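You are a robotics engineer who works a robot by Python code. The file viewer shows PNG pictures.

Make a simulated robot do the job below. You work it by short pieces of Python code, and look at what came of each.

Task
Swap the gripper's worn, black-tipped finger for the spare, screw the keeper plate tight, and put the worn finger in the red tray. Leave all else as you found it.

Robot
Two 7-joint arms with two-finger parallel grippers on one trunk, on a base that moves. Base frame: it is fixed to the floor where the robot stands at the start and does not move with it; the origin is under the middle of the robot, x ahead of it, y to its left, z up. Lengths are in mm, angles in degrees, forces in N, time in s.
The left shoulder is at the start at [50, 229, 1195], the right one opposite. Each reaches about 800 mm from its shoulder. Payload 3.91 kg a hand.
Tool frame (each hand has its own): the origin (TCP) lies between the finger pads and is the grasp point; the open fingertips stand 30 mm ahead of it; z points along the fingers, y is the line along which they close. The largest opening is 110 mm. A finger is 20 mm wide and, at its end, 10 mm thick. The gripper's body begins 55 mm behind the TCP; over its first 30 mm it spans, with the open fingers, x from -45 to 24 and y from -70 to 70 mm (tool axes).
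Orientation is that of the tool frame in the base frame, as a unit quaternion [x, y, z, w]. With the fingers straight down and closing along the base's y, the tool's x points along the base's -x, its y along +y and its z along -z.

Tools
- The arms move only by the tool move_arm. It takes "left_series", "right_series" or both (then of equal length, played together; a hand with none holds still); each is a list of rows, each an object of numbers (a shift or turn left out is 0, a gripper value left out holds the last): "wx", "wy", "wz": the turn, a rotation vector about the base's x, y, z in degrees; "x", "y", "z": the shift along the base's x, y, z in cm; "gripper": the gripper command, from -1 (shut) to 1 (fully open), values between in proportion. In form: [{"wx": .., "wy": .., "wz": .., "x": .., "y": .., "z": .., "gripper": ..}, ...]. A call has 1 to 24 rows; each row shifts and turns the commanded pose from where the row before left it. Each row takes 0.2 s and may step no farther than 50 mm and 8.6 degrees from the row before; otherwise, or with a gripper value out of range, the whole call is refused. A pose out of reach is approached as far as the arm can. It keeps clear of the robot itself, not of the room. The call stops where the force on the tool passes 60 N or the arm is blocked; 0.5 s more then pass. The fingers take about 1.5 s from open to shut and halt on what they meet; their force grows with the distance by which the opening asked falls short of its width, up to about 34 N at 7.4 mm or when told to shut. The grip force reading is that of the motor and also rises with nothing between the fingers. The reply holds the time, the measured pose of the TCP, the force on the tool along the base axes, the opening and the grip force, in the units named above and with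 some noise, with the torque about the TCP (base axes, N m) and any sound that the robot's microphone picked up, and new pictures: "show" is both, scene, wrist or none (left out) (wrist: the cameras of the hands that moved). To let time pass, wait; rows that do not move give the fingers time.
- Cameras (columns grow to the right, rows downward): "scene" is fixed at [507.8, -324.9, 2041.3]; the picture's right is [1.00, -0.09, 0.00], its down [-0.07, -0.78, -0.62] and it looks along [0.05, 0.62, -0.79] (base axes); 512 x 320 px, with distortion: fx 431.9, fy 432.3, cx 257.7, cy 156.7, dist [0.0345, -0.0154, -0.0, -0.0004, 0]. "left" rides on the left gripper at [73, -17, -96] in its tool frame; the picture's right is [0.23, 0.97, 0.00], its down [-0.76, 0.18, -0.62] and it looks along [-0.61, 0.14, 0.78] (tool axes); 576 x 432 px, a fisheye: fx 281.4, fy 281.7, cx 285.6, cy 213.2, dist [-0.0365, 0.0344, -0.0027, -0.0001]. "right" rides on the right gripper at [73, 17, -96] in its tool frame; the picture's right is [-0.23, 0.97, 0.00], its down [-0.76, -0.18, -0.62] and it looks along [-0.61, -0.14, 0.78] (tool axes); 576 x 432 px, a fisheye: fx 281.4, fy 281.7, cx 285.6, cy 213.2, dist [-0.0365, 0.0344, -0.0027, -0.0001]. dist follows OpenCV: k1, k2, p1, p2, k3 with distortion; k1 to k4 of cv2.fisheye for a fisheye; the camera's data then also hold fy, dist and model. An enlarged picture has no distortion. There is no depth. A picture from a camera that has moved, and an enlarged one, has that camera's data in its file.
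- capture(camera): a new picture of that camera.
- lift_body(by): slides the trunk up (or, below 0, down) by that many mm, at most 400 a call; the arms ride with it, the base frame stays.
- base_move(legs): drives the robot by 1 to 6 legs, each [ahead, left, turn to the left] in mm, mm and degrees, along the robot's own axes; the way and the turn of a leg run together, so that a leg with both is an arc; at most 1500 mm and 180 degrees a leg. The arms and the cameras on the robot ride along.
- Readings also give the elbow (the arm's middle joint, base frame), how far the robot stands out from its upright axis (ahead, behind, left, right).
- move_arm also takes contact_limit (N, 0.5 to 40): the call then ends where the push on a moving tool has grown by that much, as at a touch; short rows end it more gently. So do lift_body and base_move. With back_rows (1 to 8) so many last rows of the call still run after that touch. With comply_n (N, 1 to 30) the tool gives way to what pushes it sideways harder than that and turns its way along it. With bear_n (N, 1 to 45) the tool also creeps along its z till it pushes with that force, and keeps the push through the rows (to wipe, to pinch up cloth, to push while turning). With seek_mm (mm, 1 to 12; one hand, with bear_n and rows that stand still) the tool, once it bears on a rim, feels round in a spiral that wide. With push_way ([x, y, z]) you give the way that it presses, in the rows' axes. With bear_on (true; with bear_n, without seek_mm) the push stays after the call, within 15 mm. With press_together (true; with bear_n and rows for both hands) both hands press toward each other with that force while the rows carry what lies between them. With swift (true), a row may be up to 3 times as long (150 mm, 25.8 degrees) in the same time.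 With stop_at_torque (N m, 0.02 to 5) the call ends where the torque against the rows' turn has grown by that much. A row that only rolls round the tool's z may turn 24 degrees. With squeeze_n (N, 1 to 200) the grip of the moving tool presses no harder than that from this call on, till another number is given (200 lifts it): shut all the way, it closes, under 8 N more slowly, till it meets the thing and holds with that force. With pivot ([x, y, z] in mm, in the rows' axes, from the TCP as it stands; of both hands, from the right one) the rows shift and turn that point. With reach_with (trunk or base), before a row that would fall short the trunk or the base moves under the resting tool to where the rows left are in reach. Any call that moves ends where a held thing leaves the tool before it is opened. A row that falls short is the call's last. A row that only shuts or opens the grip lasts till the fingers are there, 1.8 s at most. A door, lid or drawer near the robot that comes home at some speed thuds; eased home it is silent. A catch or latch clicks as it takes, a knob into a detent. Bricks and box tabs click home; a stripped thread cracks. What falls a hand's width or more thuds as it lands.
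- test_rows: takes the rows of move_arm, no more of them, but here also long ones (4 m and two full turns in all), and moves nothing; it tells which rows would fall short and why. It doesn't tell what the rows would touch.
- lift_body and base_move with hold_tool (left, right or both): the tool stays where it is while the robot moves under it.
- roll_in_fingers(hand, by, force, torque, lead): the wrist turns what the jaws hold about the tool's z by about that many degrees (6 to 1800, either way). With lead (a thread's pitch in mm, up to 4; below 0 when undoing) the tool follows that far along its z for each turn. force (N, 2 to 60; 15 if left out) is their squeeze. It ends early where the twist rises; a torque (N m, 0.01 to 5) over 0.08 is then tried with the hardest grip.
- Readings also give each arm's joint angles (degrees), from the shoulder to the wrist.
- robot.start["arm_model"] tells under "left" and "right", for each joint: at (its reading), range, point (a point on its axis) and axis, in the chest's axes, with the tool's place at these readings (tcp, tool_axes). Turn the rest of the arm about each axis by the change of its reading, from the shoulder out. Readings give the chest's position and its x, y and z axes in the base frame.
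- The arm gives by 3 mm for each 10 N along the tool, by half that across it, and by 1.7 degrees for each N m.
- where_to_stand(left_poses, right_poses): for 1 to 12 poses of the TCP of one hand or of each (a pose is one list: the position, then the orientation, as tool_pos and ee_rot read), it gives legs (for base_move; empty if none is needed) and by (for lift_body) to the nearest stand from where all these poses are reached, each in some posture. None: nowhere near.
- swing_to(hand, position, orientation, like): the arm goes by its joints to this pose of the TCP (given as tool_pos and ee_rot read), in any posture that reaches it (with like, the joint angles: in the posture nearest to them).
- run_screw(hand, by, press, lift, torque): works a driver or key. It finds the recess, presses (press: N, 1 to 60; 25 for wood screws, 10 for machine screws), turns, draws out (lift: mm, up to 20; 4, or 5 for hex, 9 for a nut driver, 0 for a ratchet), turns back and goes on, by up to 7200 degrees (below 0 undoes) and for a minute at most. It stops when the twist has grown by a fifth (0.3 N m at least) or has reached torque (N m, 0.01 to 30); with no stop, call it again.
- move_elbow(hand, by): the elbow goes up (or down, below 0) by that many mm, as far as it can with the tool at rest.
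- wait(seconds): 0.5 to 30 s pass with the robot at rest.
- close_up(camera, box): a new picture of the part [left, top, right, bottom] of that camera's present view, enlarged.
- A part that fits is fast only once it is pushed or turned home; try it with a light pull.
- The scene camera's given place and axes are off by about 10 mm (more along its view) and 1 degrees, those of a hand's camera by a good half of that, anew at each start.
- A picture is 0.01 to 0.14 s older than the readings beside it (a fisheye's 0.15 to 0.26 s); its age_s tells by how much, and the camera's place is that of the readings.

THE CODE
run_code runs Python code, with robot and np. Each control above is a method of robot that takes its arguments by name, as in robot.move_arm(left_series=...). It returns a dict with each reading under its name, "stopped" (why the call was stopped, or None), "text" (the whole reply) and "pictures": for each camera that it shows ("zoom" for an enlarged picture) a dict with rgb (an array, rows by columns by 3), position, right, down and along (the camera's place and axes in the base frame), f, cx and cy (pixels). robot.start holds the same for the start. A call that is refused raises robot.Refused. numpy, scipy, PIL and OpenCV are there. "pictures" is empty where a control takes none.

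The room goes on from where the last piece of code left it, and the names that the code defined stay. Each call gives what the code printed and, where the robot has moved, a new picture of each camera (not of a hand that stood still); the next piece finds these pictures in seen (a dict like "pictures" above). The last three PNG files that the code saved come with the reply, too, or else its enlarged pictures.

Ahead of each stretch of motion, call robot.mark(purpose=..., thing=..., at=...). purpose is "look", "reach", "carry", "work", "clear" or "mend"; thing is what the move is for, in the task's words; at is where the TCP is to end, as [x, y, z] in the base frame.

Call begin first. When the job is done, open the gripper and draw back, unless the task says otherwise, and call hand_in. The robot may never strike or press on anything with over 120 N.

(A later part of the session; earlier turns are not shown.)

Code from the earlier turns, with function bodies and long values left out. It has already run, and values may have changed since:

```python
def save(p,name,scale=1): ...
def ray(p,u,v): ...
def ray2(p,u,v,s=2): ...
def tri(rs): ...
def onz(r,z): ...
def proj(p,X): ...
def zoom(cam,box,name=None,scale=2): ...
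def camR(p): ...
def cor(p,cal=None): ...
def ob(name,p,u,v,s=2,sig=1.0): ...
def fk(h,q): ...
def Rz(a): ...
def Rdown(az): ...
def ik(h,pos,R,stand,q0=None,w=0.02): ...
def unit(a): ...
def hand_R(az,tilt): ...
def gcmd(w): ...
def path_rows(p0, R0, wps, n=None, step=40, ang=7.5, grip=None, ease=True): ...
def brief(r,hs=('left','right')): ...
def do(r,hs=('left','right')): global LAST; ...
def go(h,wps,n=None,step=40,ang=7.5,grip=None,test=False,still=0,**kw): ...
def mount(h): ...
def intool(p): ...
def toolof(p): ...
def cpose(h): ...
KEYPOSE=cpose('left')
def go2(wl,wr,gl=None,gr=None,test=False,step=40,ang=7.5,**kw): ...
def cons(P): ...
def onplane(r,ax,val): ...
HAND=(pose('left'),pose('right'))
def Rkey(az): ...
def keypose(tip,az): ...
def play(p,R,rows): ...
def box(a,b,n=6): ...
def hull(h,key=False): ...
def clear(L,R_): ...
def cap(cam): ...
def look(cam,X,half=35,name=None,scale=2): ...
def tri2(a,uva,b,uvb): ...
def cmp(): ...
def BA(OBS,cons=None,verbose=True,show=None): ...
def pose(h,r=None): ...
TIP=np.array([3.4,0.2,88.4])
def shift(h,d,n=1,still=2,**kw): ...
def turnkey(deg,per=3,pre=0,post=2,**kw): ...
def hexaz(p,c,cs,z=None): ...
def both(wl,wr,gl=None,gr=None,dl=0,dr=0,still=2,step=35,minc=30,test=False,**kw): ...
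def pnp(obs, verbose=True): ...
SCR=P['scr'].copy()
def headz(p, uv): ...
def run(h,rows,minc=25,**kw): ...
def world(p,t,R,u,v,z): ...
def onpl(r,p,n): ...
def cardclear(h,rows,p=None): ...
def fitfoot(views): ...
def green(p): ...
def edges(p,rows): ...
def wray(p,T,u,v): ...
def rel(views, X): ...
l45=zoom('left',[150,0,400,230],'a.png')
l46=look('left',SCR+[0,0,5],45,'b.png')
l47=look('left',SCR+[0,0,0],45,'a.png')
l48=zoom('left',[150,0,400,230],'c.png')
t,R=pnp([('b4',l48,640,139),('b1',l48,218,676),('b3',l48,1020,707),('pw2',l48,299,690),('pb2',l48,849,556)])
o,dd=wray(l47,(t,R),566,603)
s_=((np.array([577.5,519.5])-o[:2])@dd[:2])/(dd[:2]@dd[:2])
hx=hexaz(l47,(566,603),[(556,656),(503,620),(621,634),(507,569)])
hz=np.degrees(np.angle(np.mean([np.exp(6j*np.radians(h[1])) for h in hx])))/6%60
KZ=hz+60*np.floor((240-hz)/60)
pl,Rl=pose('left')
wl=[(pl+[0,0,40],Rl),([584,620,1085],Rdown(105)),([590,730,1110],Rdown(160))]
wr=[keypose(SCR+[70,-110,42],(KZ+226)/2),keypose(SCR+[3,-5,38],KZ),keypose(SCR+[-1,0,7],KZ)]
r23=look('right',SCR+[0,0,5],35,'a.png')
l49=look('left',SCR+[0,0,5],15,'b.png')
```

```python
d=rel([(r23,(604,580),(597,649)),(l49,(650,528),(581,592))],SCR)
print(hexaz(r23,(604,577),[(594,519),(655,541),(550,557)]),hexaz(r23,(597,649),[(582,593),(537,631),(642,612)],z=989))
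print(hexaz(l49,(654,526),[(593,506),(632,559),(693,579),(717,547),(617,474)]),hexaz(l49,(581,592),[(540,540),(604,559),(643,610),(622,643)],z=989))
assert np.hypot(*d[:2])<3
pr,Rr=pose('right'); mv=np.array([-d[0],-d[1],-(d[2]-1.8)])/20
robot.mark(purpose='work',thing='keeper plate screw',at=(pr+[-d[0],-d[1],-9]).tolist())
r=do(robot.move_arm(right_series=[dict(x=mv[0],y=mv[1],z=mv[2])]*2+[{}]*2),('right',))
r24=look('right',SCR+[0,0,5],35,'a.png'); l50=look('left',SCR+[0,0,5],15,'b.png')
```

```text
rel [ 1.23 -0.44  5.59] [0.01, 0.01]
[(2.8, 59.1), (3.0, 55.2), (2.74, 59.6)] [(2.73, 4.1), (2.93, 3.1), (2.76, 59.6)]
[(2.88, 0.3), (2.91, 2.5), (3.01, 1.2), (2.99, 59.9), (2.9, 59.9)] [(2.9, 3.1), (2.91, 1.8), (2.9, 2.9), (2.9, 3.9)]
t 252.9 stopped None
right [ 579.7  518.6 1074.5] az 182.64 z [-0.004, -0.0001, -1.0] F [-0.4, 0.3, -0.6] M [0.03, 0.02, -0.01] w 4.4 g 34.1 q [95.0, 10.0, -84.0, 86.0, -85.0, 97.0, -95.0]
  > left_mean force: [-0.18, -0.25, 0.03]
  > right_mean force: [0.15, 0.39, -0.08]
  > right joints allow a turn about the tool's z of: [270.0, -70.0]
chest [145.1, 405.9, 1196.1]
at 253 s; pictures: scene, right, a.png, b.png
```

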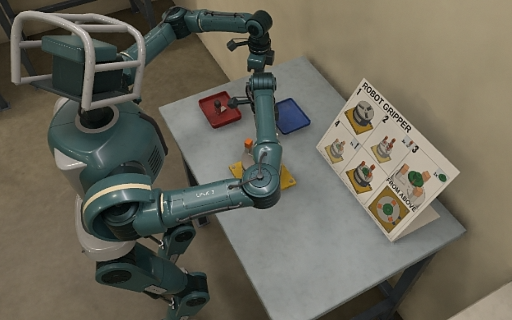

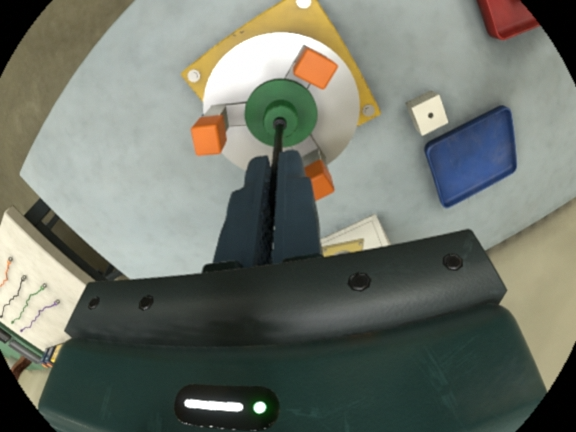

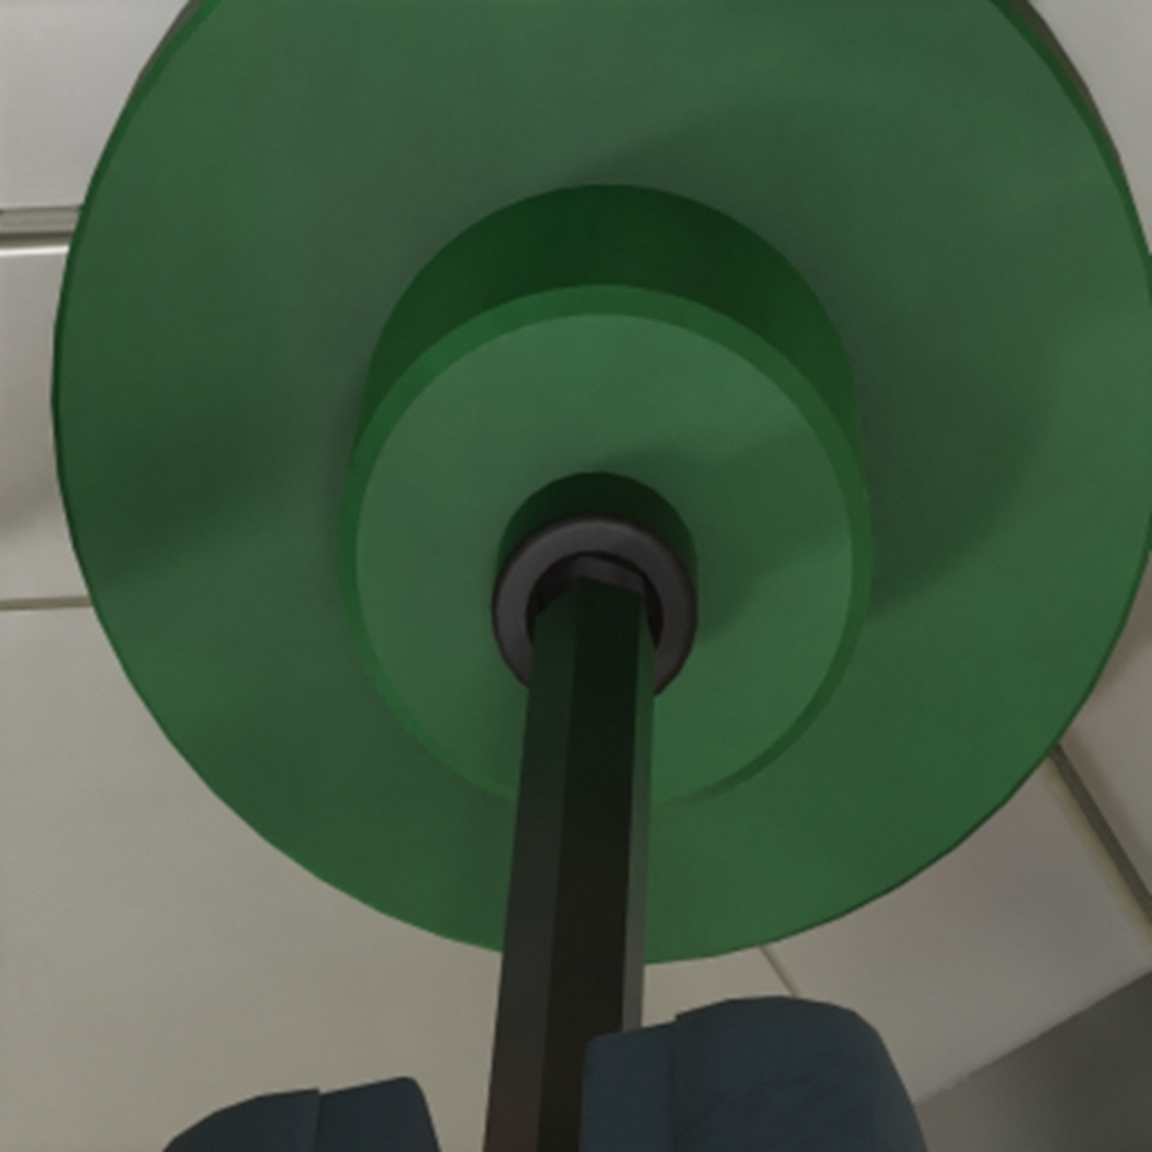

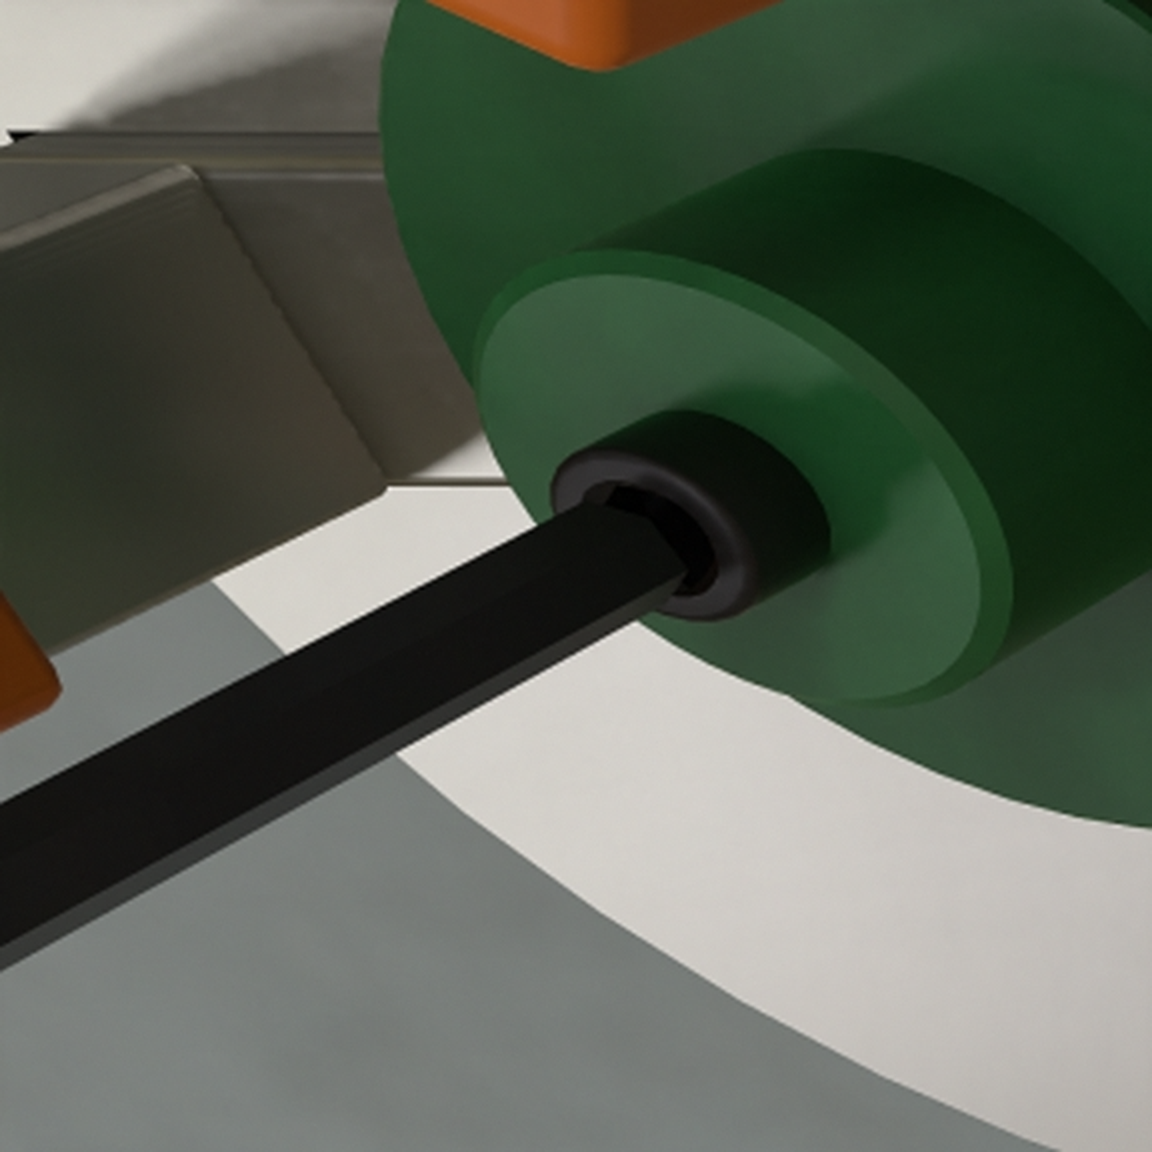

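```python
d=rel([(r24,(595,615),(595,633)),(l50,(649,537),(626,554))],SCR)
pr,Rr=pose('right')
r=do(robot.move_arm(right_series=[dict(x=-d[0]/10,y=-d[1]/10,z=-0.03,wz=-2.5)]+[dict(z=-0.08)]*7+[{}]*2,pivot=(Rr@TIP).tolist(),contact_limit=10),('right',))
r24=look('right',SCR+[0,0,5],35,'a.png'); l50=look('left',SCR+[0,0,5],15,'b.png')
```

```text
rel [0.18 0.01 1.87] [0.01, 0.01]
t 255.1 stopped None
right [ 579.2  517.9 1069.4] az 179.89 z [0.002, -0.0, -1.0] F [-0.1, 0.1, 0.1] M [-0.03, 0.01, 0.03] w 4.4 g 33.7 q [95.0, 10.0, -85.0, 86.0, -86.0, 96.0, -92.0]
  > left_mean force: [0.24, 0.1, -0.08]
  > right_mean force: [-0.39, 0.23, -0.01]
  > right joints allow a turn about the tool's z of: [290.0, -80.0]
chest [145.0, 405.9, 1196.1]
at 255 s; pictures: scene, right, a.png, b.png
```

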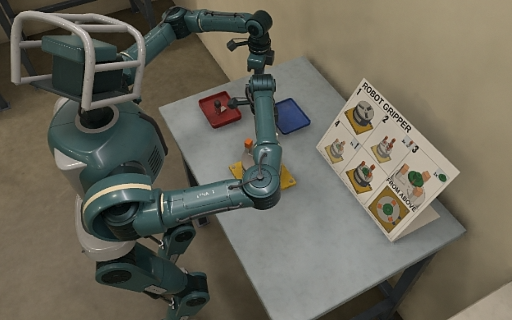

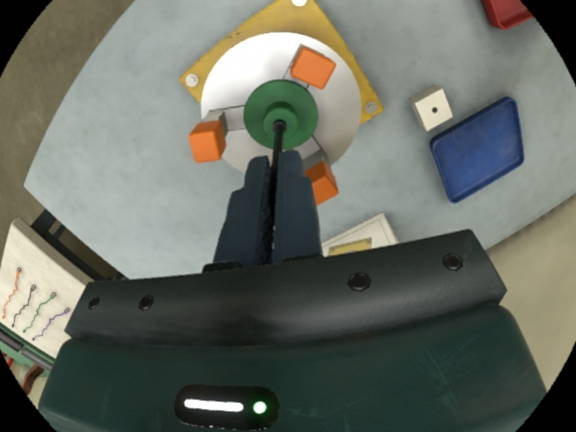

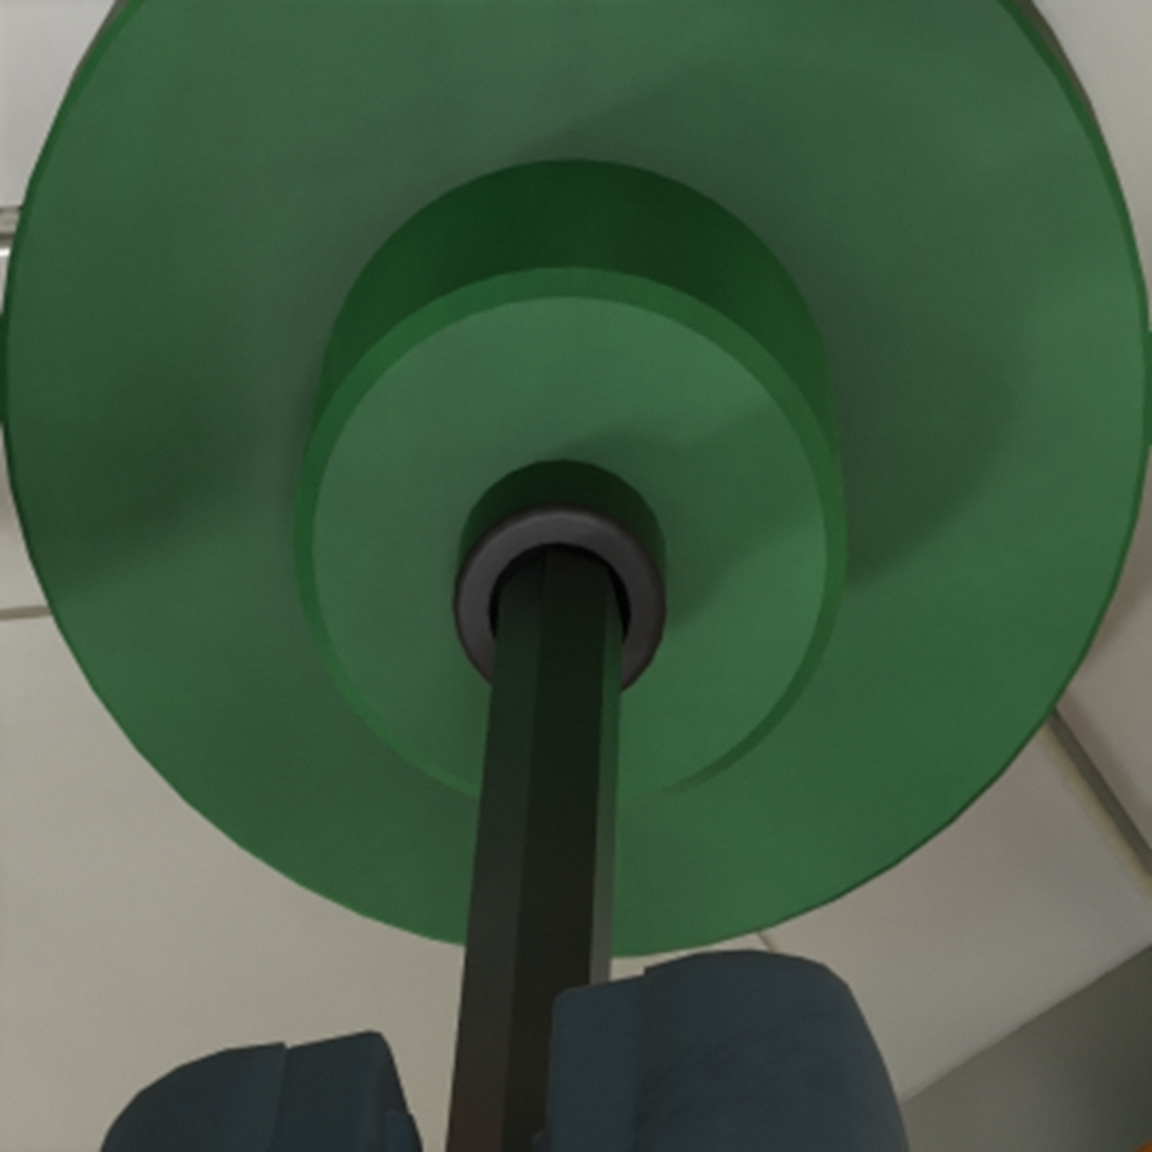

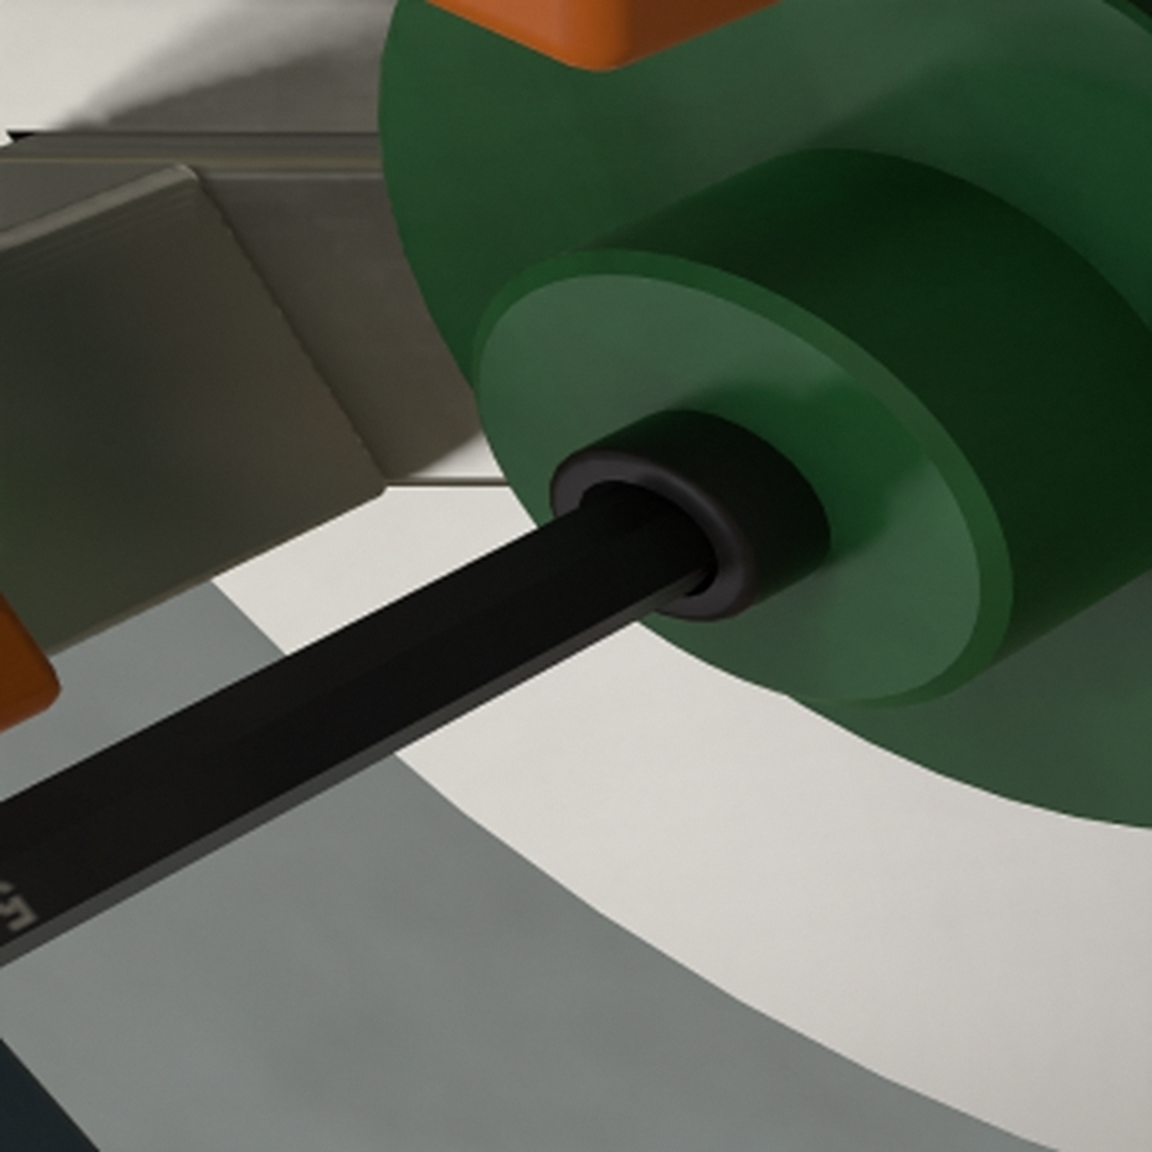

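```python
r=turnkey(-36,per=2,pre=3,post=0,bear_n=9,stop_at_torque=0.4)
r24=look('right',SCR+[0,0,25],60,'a.png'); l50=look('left',SCR+[0,0,40],55,'b.png')
```

```text
t 261.1 stopped stopped in row 20 (right hand): the torque grew by the amount asked; the commanded pose is now the measured one
right [ 578.1  518.4 1069.4] az 151.40 z [0.0068, -0.0059, -1.0] F [-0.6, 0.6, 0.1] M [-0.04, 0.05, 0.23] w 4.6 g 33.7 q [95.0, 10.0, -86.0, 87.0, -85.0, 96.0, -63.0]
  > right joints allow a turn about the tool's z of: [260.0, -110.0]
chest [145.3, 405.7, 1196.0]
at 261 s; pictures: scene, right, a.png, b.png
```

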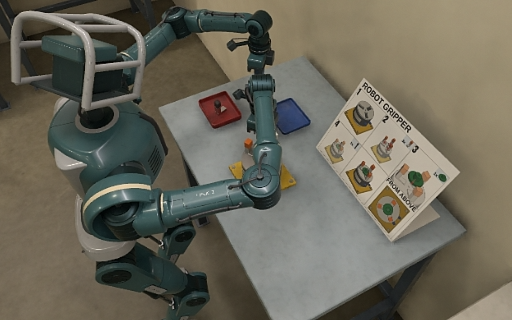

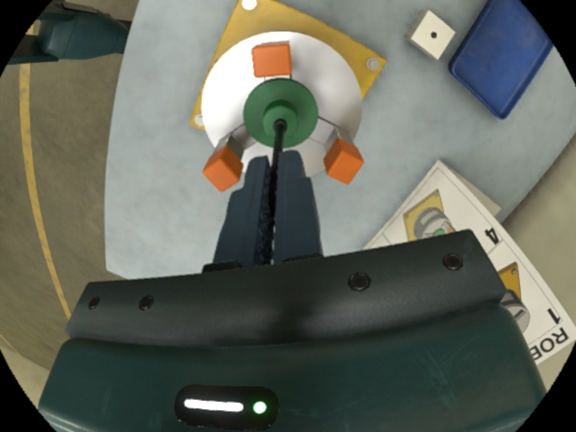

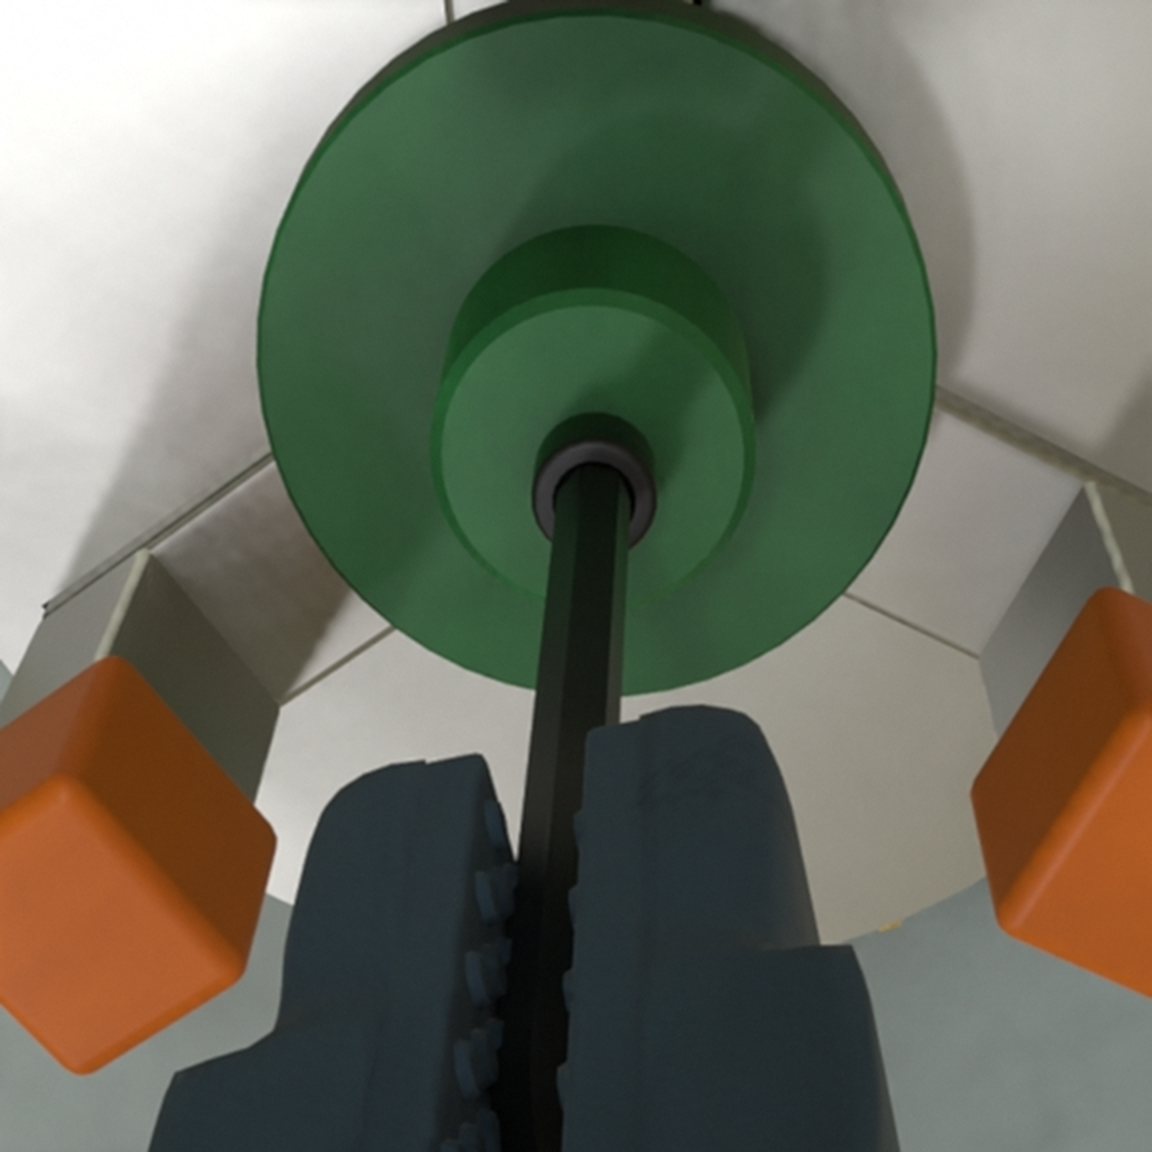

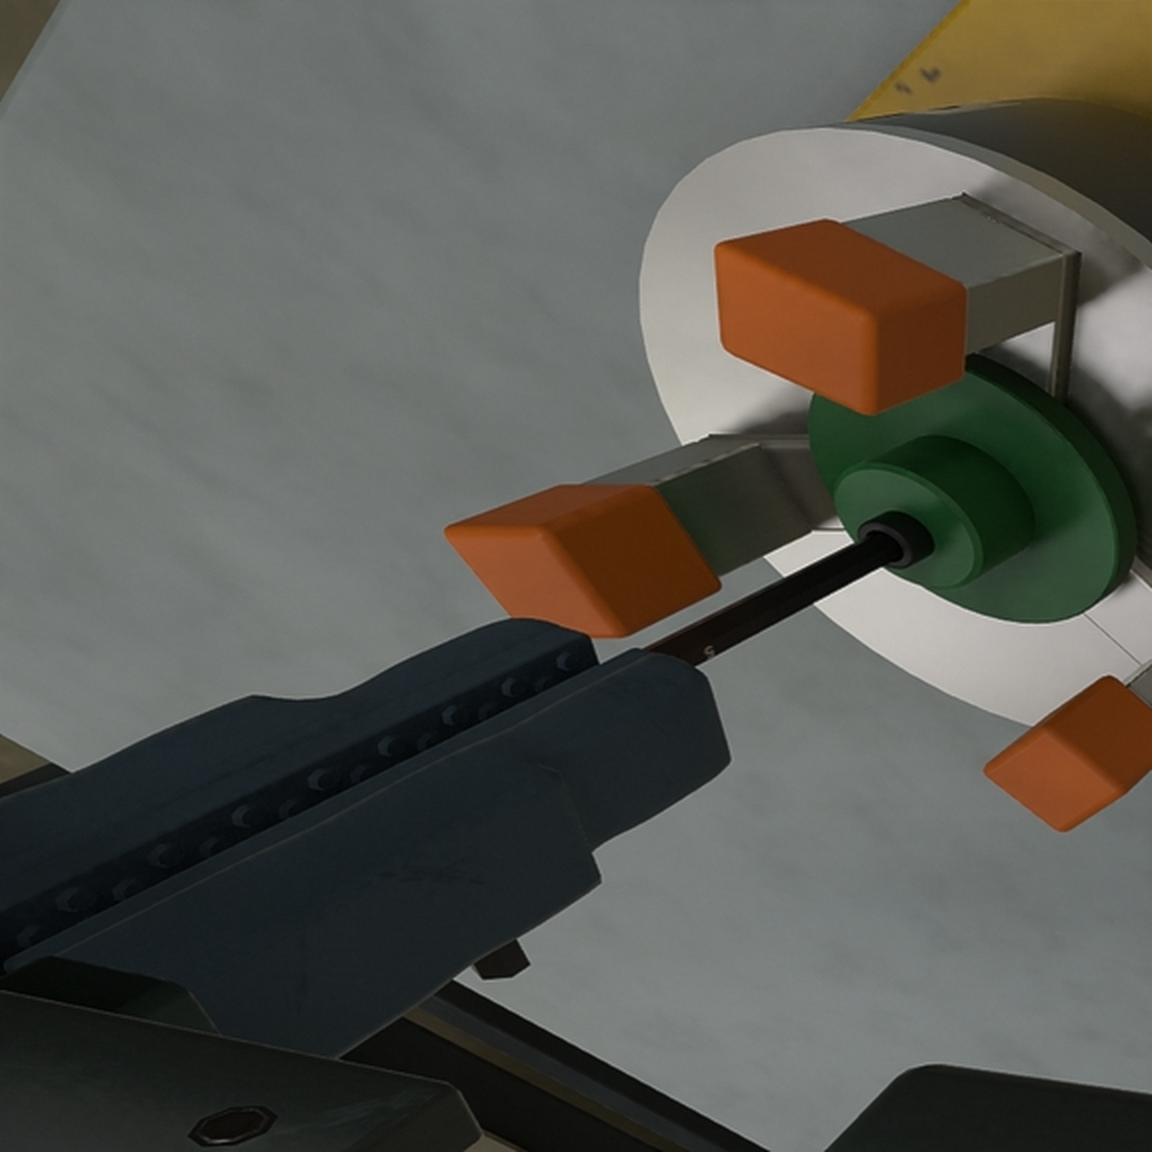

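```python
r=turnkey(-7.5,per=1.5,pre=2,post=0,bear_n=9,stop_at_torque=0.5)
r25=look('right',SCR+[0,0,25],60,'a.png'); l51=look('left',SCR+[0,0,40],55,'b.png')
```

```text
t 263.1 stopped None
right [ 578.3  518.3 1069.3] az 144.73 z [0.0039, -0.0075, -1.0] F [-0.4, 2.2, 8.1] M [-0.27, -0.05, 0.46] w 4.8 g 33.7 q [95.0, 10.0, -86.0, 86.0, -85.0, 96.0, -56.0]
  > right joints allow a turn about the tool's z of: [230.0, -110.0]
chest [144.8, 405.9, 1196.2]
at 263 s; pictures: scene, right, a.png, b.png
```

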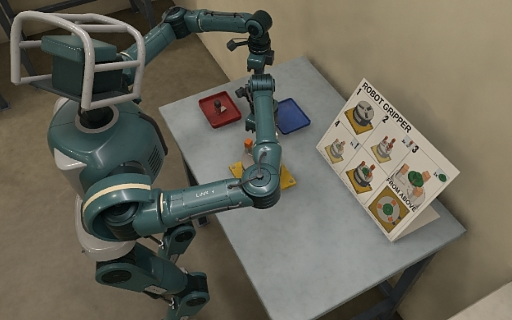

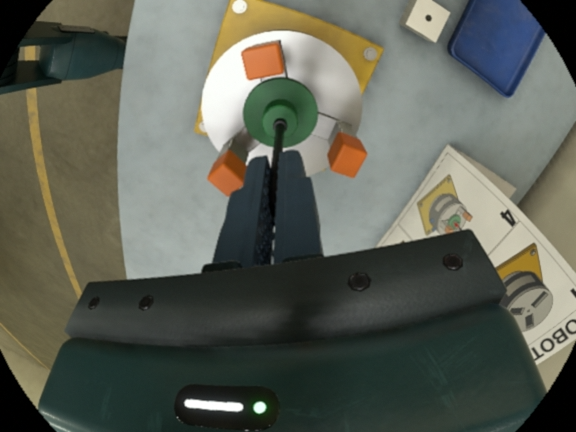

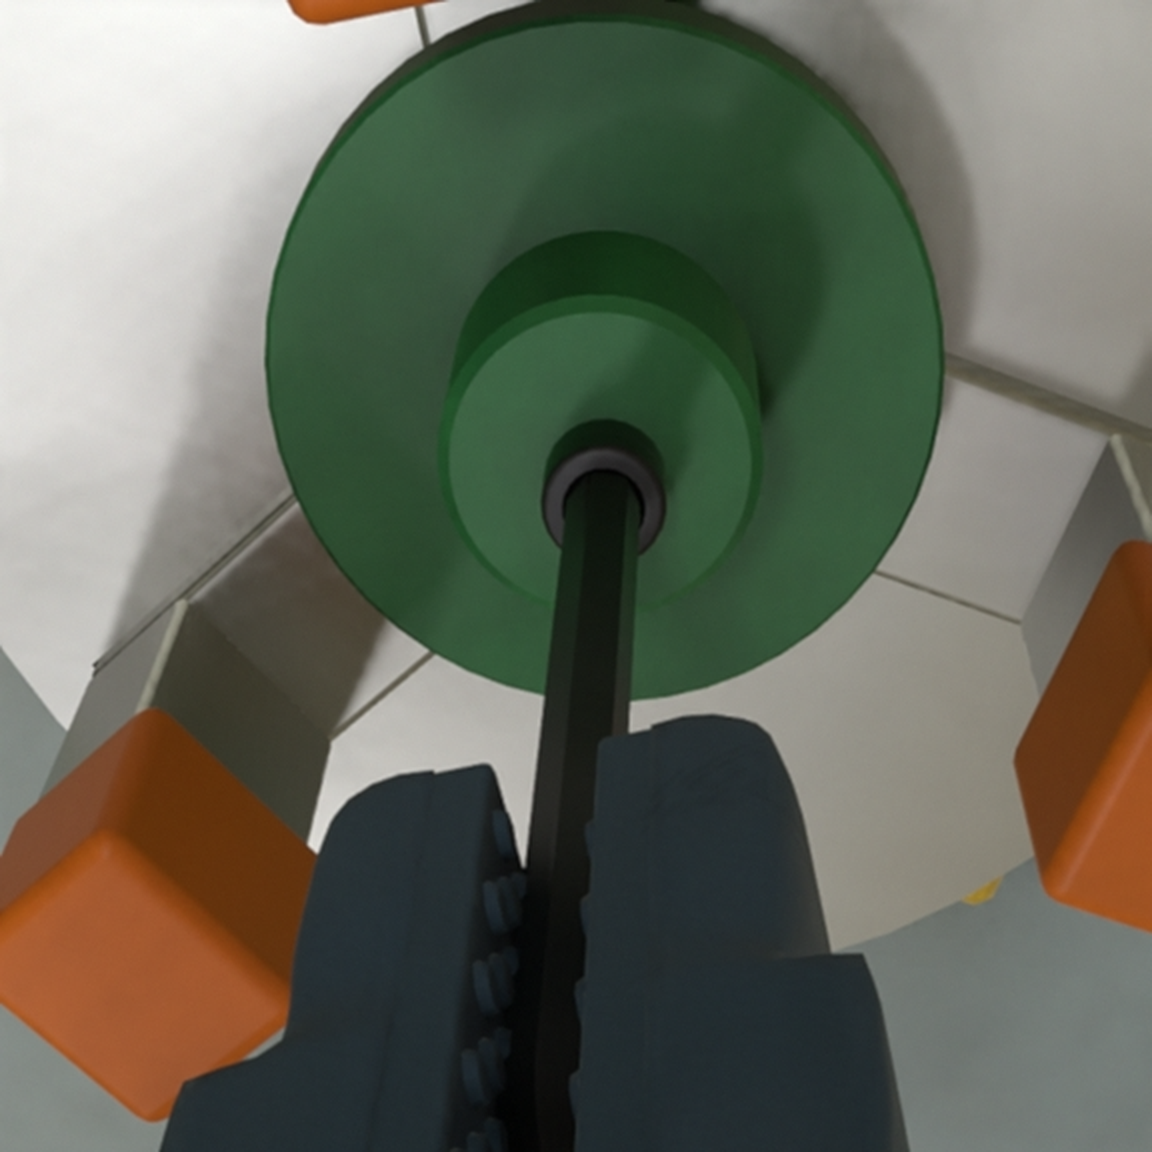

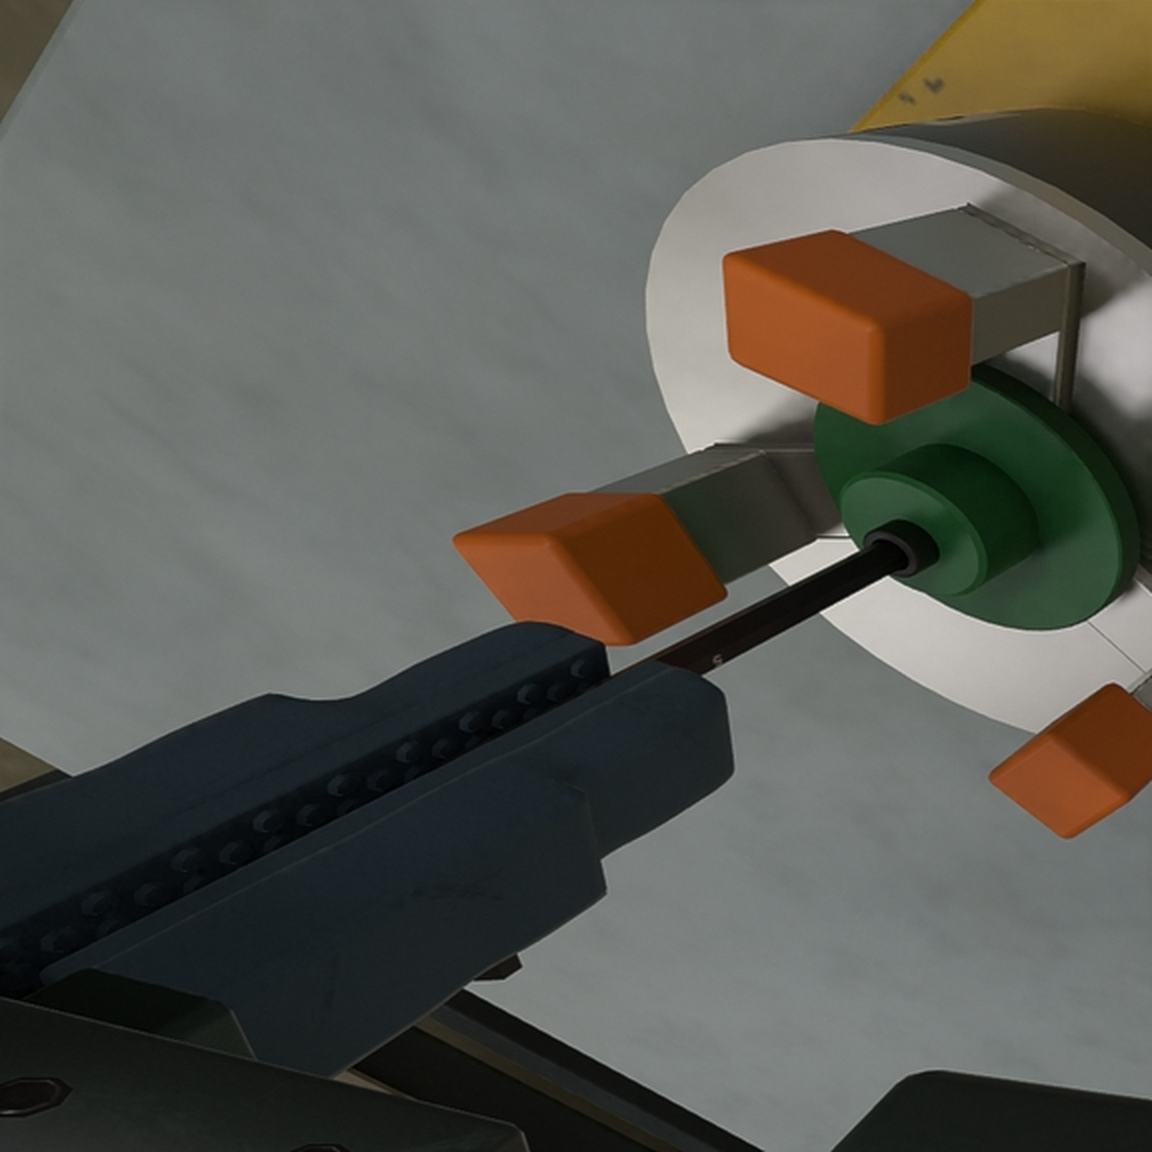

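```python
r=turnkey(-18,per=2,pre=0,post=0,bear_n=9,stop_at_torque=0.22)
r25=look('right',SCR+[0,0,25],60,'a.png'); l51=look('left',SCR+[0,0,40],55,'b.png')
```

```text
t 265.2 stopped None
right [ 577.6  518.7 1069.3] az 126.62 z [-0.0, -0.0179, -0.9998] F [0.4, 0.6, 8.7] M [-0.26, 0.1, 0.47] w 7.3 g 34.0 q [96.0, 10.0, -86.0, 86.0, -85.0, 96.0, -38.0]
  > right joints allow a turn about the tool's z of: [210.0, -130.0]
chest [145.0, 405.6, 1196.2]
at 265 s; pictures: scene, right, a.png, b.png
```

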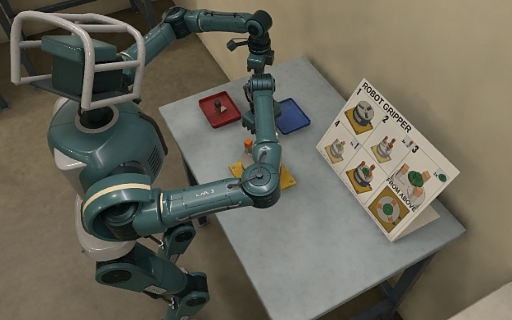

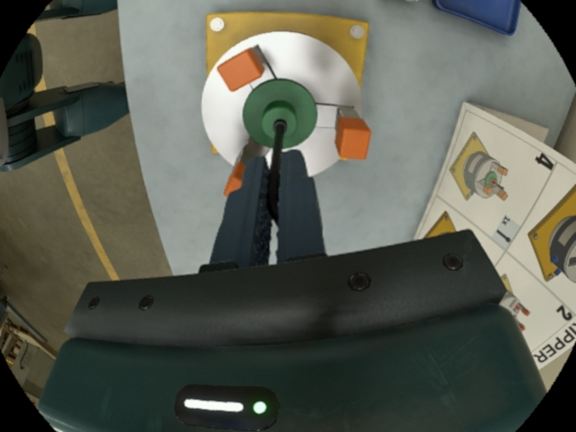

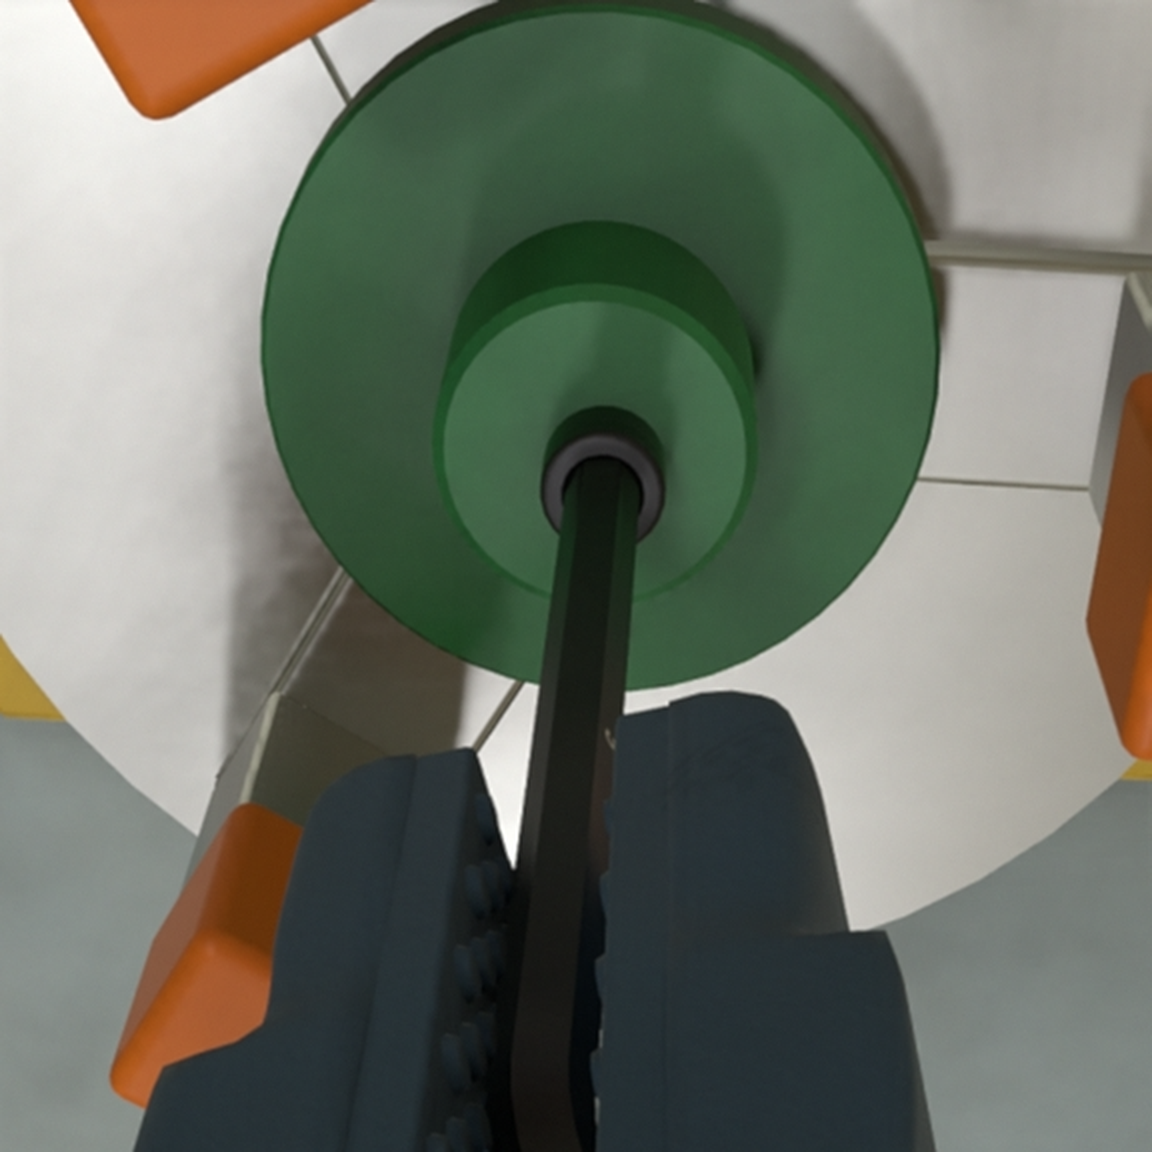

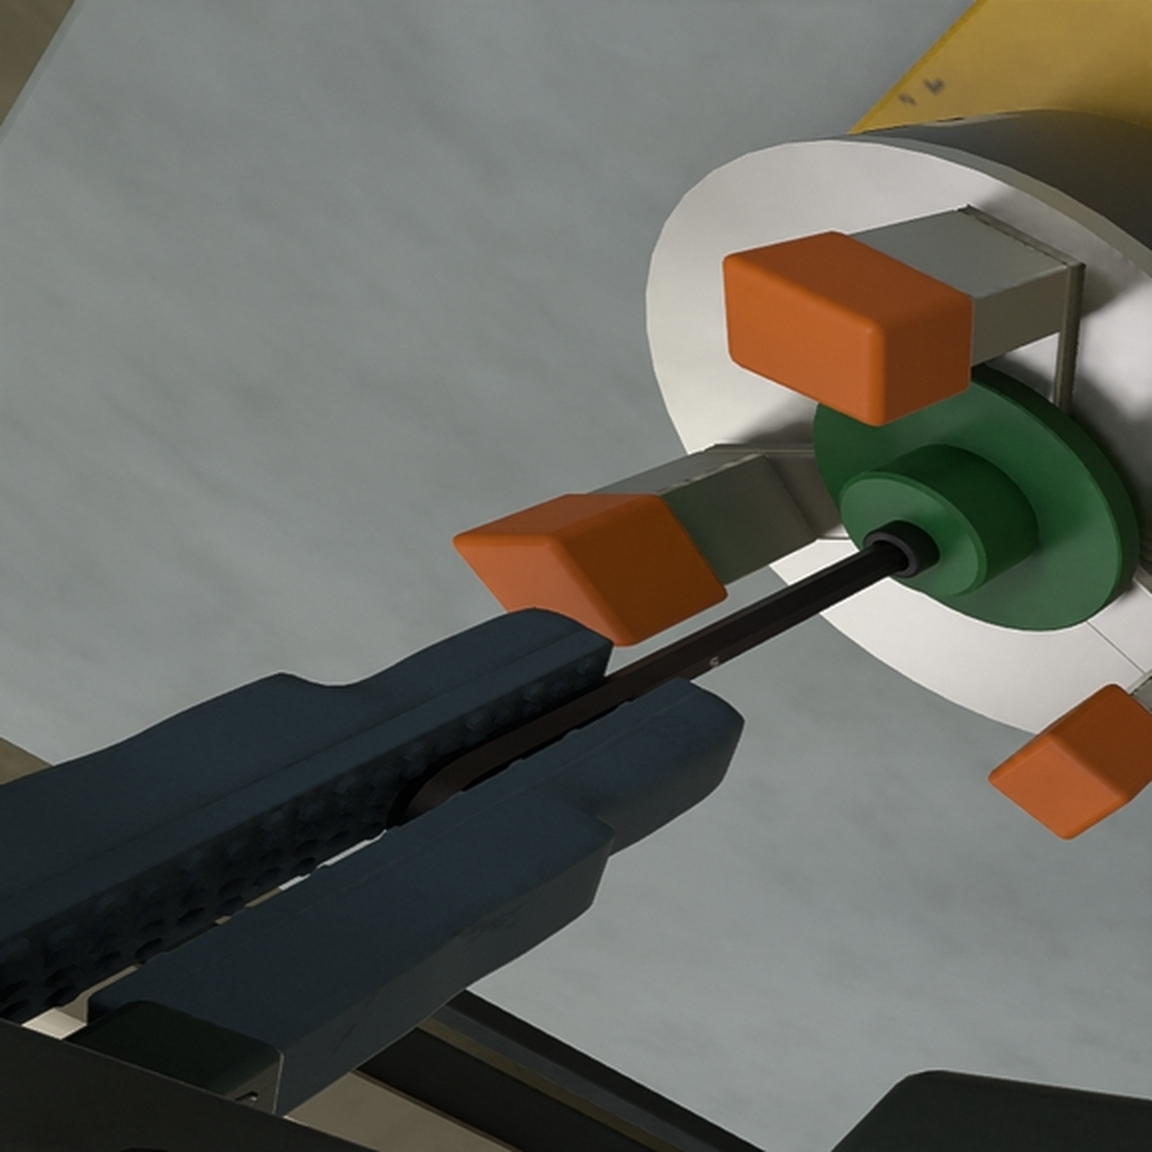

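```python
import inspect
print(pose('right'),pose('left'))
print(cpose('right'))
print(HAND, KEYPOSE, TIP)
```

```text
(array([ 577.6,  518.7, 1069.3]), array([[-0.6 ,  0.8 , -0.  ],
       [ 0.8 ,  0.6 , -0.02],
       [-0.01, -0.01, -1.  ]])) (array([ 588.9,  730.2, 1111.1]), array([[-0.94,  0.34, -0.  ],
       [ 0.34,  0.94, -0.  ],
       [ 0.  , -0.  , -1.  ]]))
(array([ 579.3 ,  517.97, 1067.89]), array([[-0.6 ,  0.8 ,  0.  ],
       [ 0.8 ,  0.6 , -0.02],
       [-0.01, -0.01, -1.  ]]))
((array([ 500.1 ,  631.59, 1076.56]), array([[-0.18, -0.97, -0.18],
       [-0.68,  0.25, -0.69],
       [ 0.71,  0.  , -0.7 ]])), (array([ 488.24,  570.14, 1099.78]), array([[-0.97,  0.18,  0.18],
       [ 0.26,  0.69,  0.68],
       [-0.  ,  0.7 , -0.71]]))) (array([384.22, 697.53, 880.37]), array([[-0.64,  0.77, -0.  ],
       [ 0.77,  0.64,  0.  ],
       [ 0.  , -0.  , -1.  ]])) [ 3.4  0.2 88.4]
at 265 s; pictures: none, as the robot has not moved
```

```python
robot.mark(purpose='work',thing='hex key: ease the twist off before drawing it out',at=[577.6,518.7,1069.3])
r=turnkey(8,per=2.7,post=2)
print(r['text'])
```

```text
t 266.2 stopped None
right [ 577.1  517.8 1069.3] az 134.10 z [0.0008, -0.0134, -0.9999] F [-1.6, -0.3, 10.6] M [-0.14, 0.22, 0.4] w 5.7 g 33.6 q [96.0, 10.0, -86.0, 86.0, -85.0, 96.0, -46.0]
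  > left_mean force: [0.02, 0.22, 0.0]
  > right_mean force: [0.42, -0.06, 10.04]
  > right joints allow a turn about the tool's z of: [220.0, -120.0]
chest [145.6, 405.7, 1196.5]
time_s: 266.2
left_tool_pos: [588.6, 730.1, 1111.3]
left_ee_rot: [0.174, 0.985, -0.002, -0.001]
left_ft_force: [0.0, 0.4, -0.9]
left_mean force: [0.02, 0.22, 0.0]
left_moment: [0.0, 0.02, 0.01]
left_gripper_width: 23.6
left_grasp_force: 0.0
left_joint angles: [94.3, 42.3, -77.3, 88.7, 93.2, -105.7, 15.2]
left_elbow: [343.1, 882.3, 1218.8]
right_tool_pos: [577.1, 517.8, 1069.3]
right_ee_rot: [0.39, 0.921, -0.006, 0.003]
right_ft_force: [-1.6, -0.3, 10.6]
right_mean force: [0.42, -0.06, 10.04]
right_moment: [-0.14, 0.22, 0.4]
right_gripper_width: 5.7
right_grasp_force: 33.6
right_joint angles: [95.6, 10.1, -85.8, 86.2, -85.0, 96.2, -45.5]
right_elbow: [550.1, 221.1, 1228.0]
right joints allow a turn about the tool's z of: [220.0, -120.0]
trunk travel left (down, up): [-417.0, 86.0]
robot x, y, heading: [145.6, 406.7, 12.4]
stands out: [551.0, 295.0, 491.0, 320.0]
chest position: [145.6, 405.7, 1196.5]
chest axes: [[0.9779, 0.2093, 0.0007], [-0.2093, 0.9779, 0.0], [-0.0007, -0.0001, 1.0]]
at 266 s; pictures: scene, right
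```

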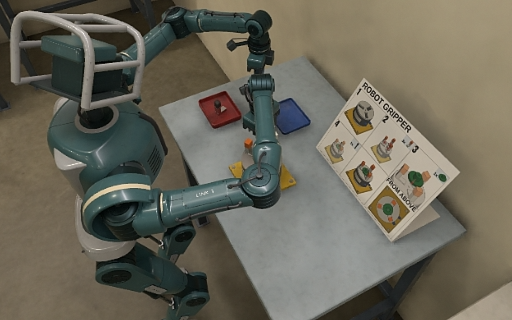

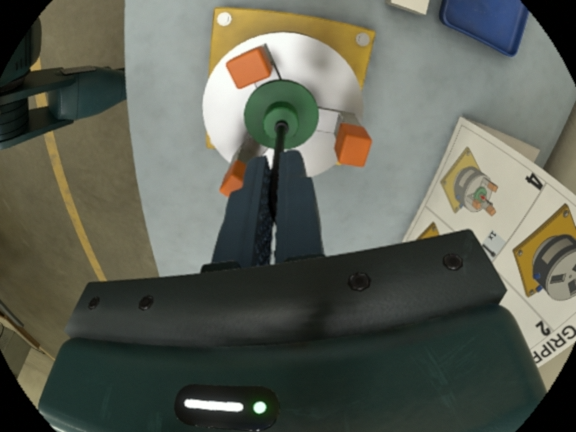

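```python
r=turnkey(9,per=3,post=2)
```

```text
t 267.3 stopped None
right [ 578.3  517.7 1069.2] az 142.44 z [0.0057, -0.0019, -1.0] F [-0.3, 1.2, 6.9] M [0.06, 0.12, 0.08] w 4.8 g 33.7 q [95.0, 11.0, -86.0, 87.0, -85.0, 96.0, -54.0]
  > left_mean force: [0.16, 0.0, 0.07]
  > right_mean force: [-1.29, 1.26, 7.26]
  > right joints allow a turn about the tool's z of: [230.0, -110.0]
chest [145.7, 405.9, 1196.5]
at 267 s; pictures: scene, right
```

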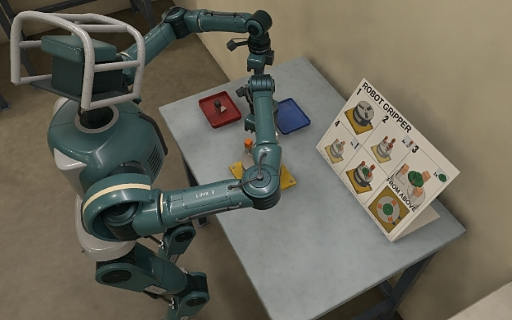

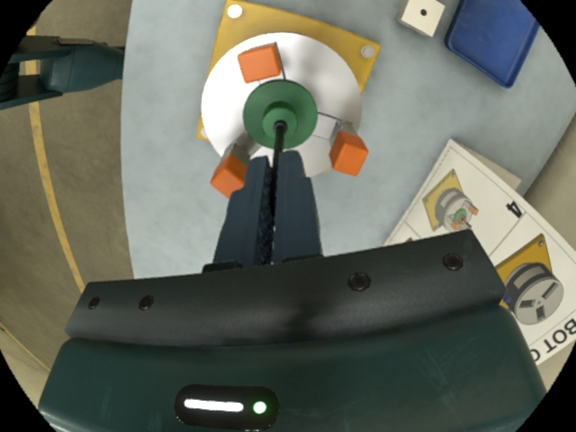

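```python
robot.mark(purpose='clear',thing='hex key out of the screw',at=[578,517.7,1109])
rows=[dict(z=0.3,wz=1.2),dict(z=0.4),dict(z=0.8),dict(z=1.3),dict(z=1.2),{},{}]
r=do(robot.move_arm(right_series=rows),('right',))
a=zoom('right',[225,90,325,190],'a.png')
b=look('left',pose('right')[0]+[0,0,-45],60,'b.png')
```

```text
t 268.8 stopped None
right [ 578.   518.8 1104.6] az 143.78 z [0.0051, -0.0038, -1.0] F [-1.0, 0.2, -0.3] M [-0.01, -0.02, 0.01] w 4.7 g 33.9 q [98.0, 10.0, -83.0, 85.0, -83.0, 99.0, -56.0]
  > left_mean force: [-0.03, -0.09, -0.08]
  > right_mean force: [-0.02, 0.06, -0.08]
  > right joints allow a turn about the tool's z of: [230.0, -110.0]
chest [146.1, 406.0, 1196.4]
at 269 s; pictures: scene, right, a.png, b.png
```

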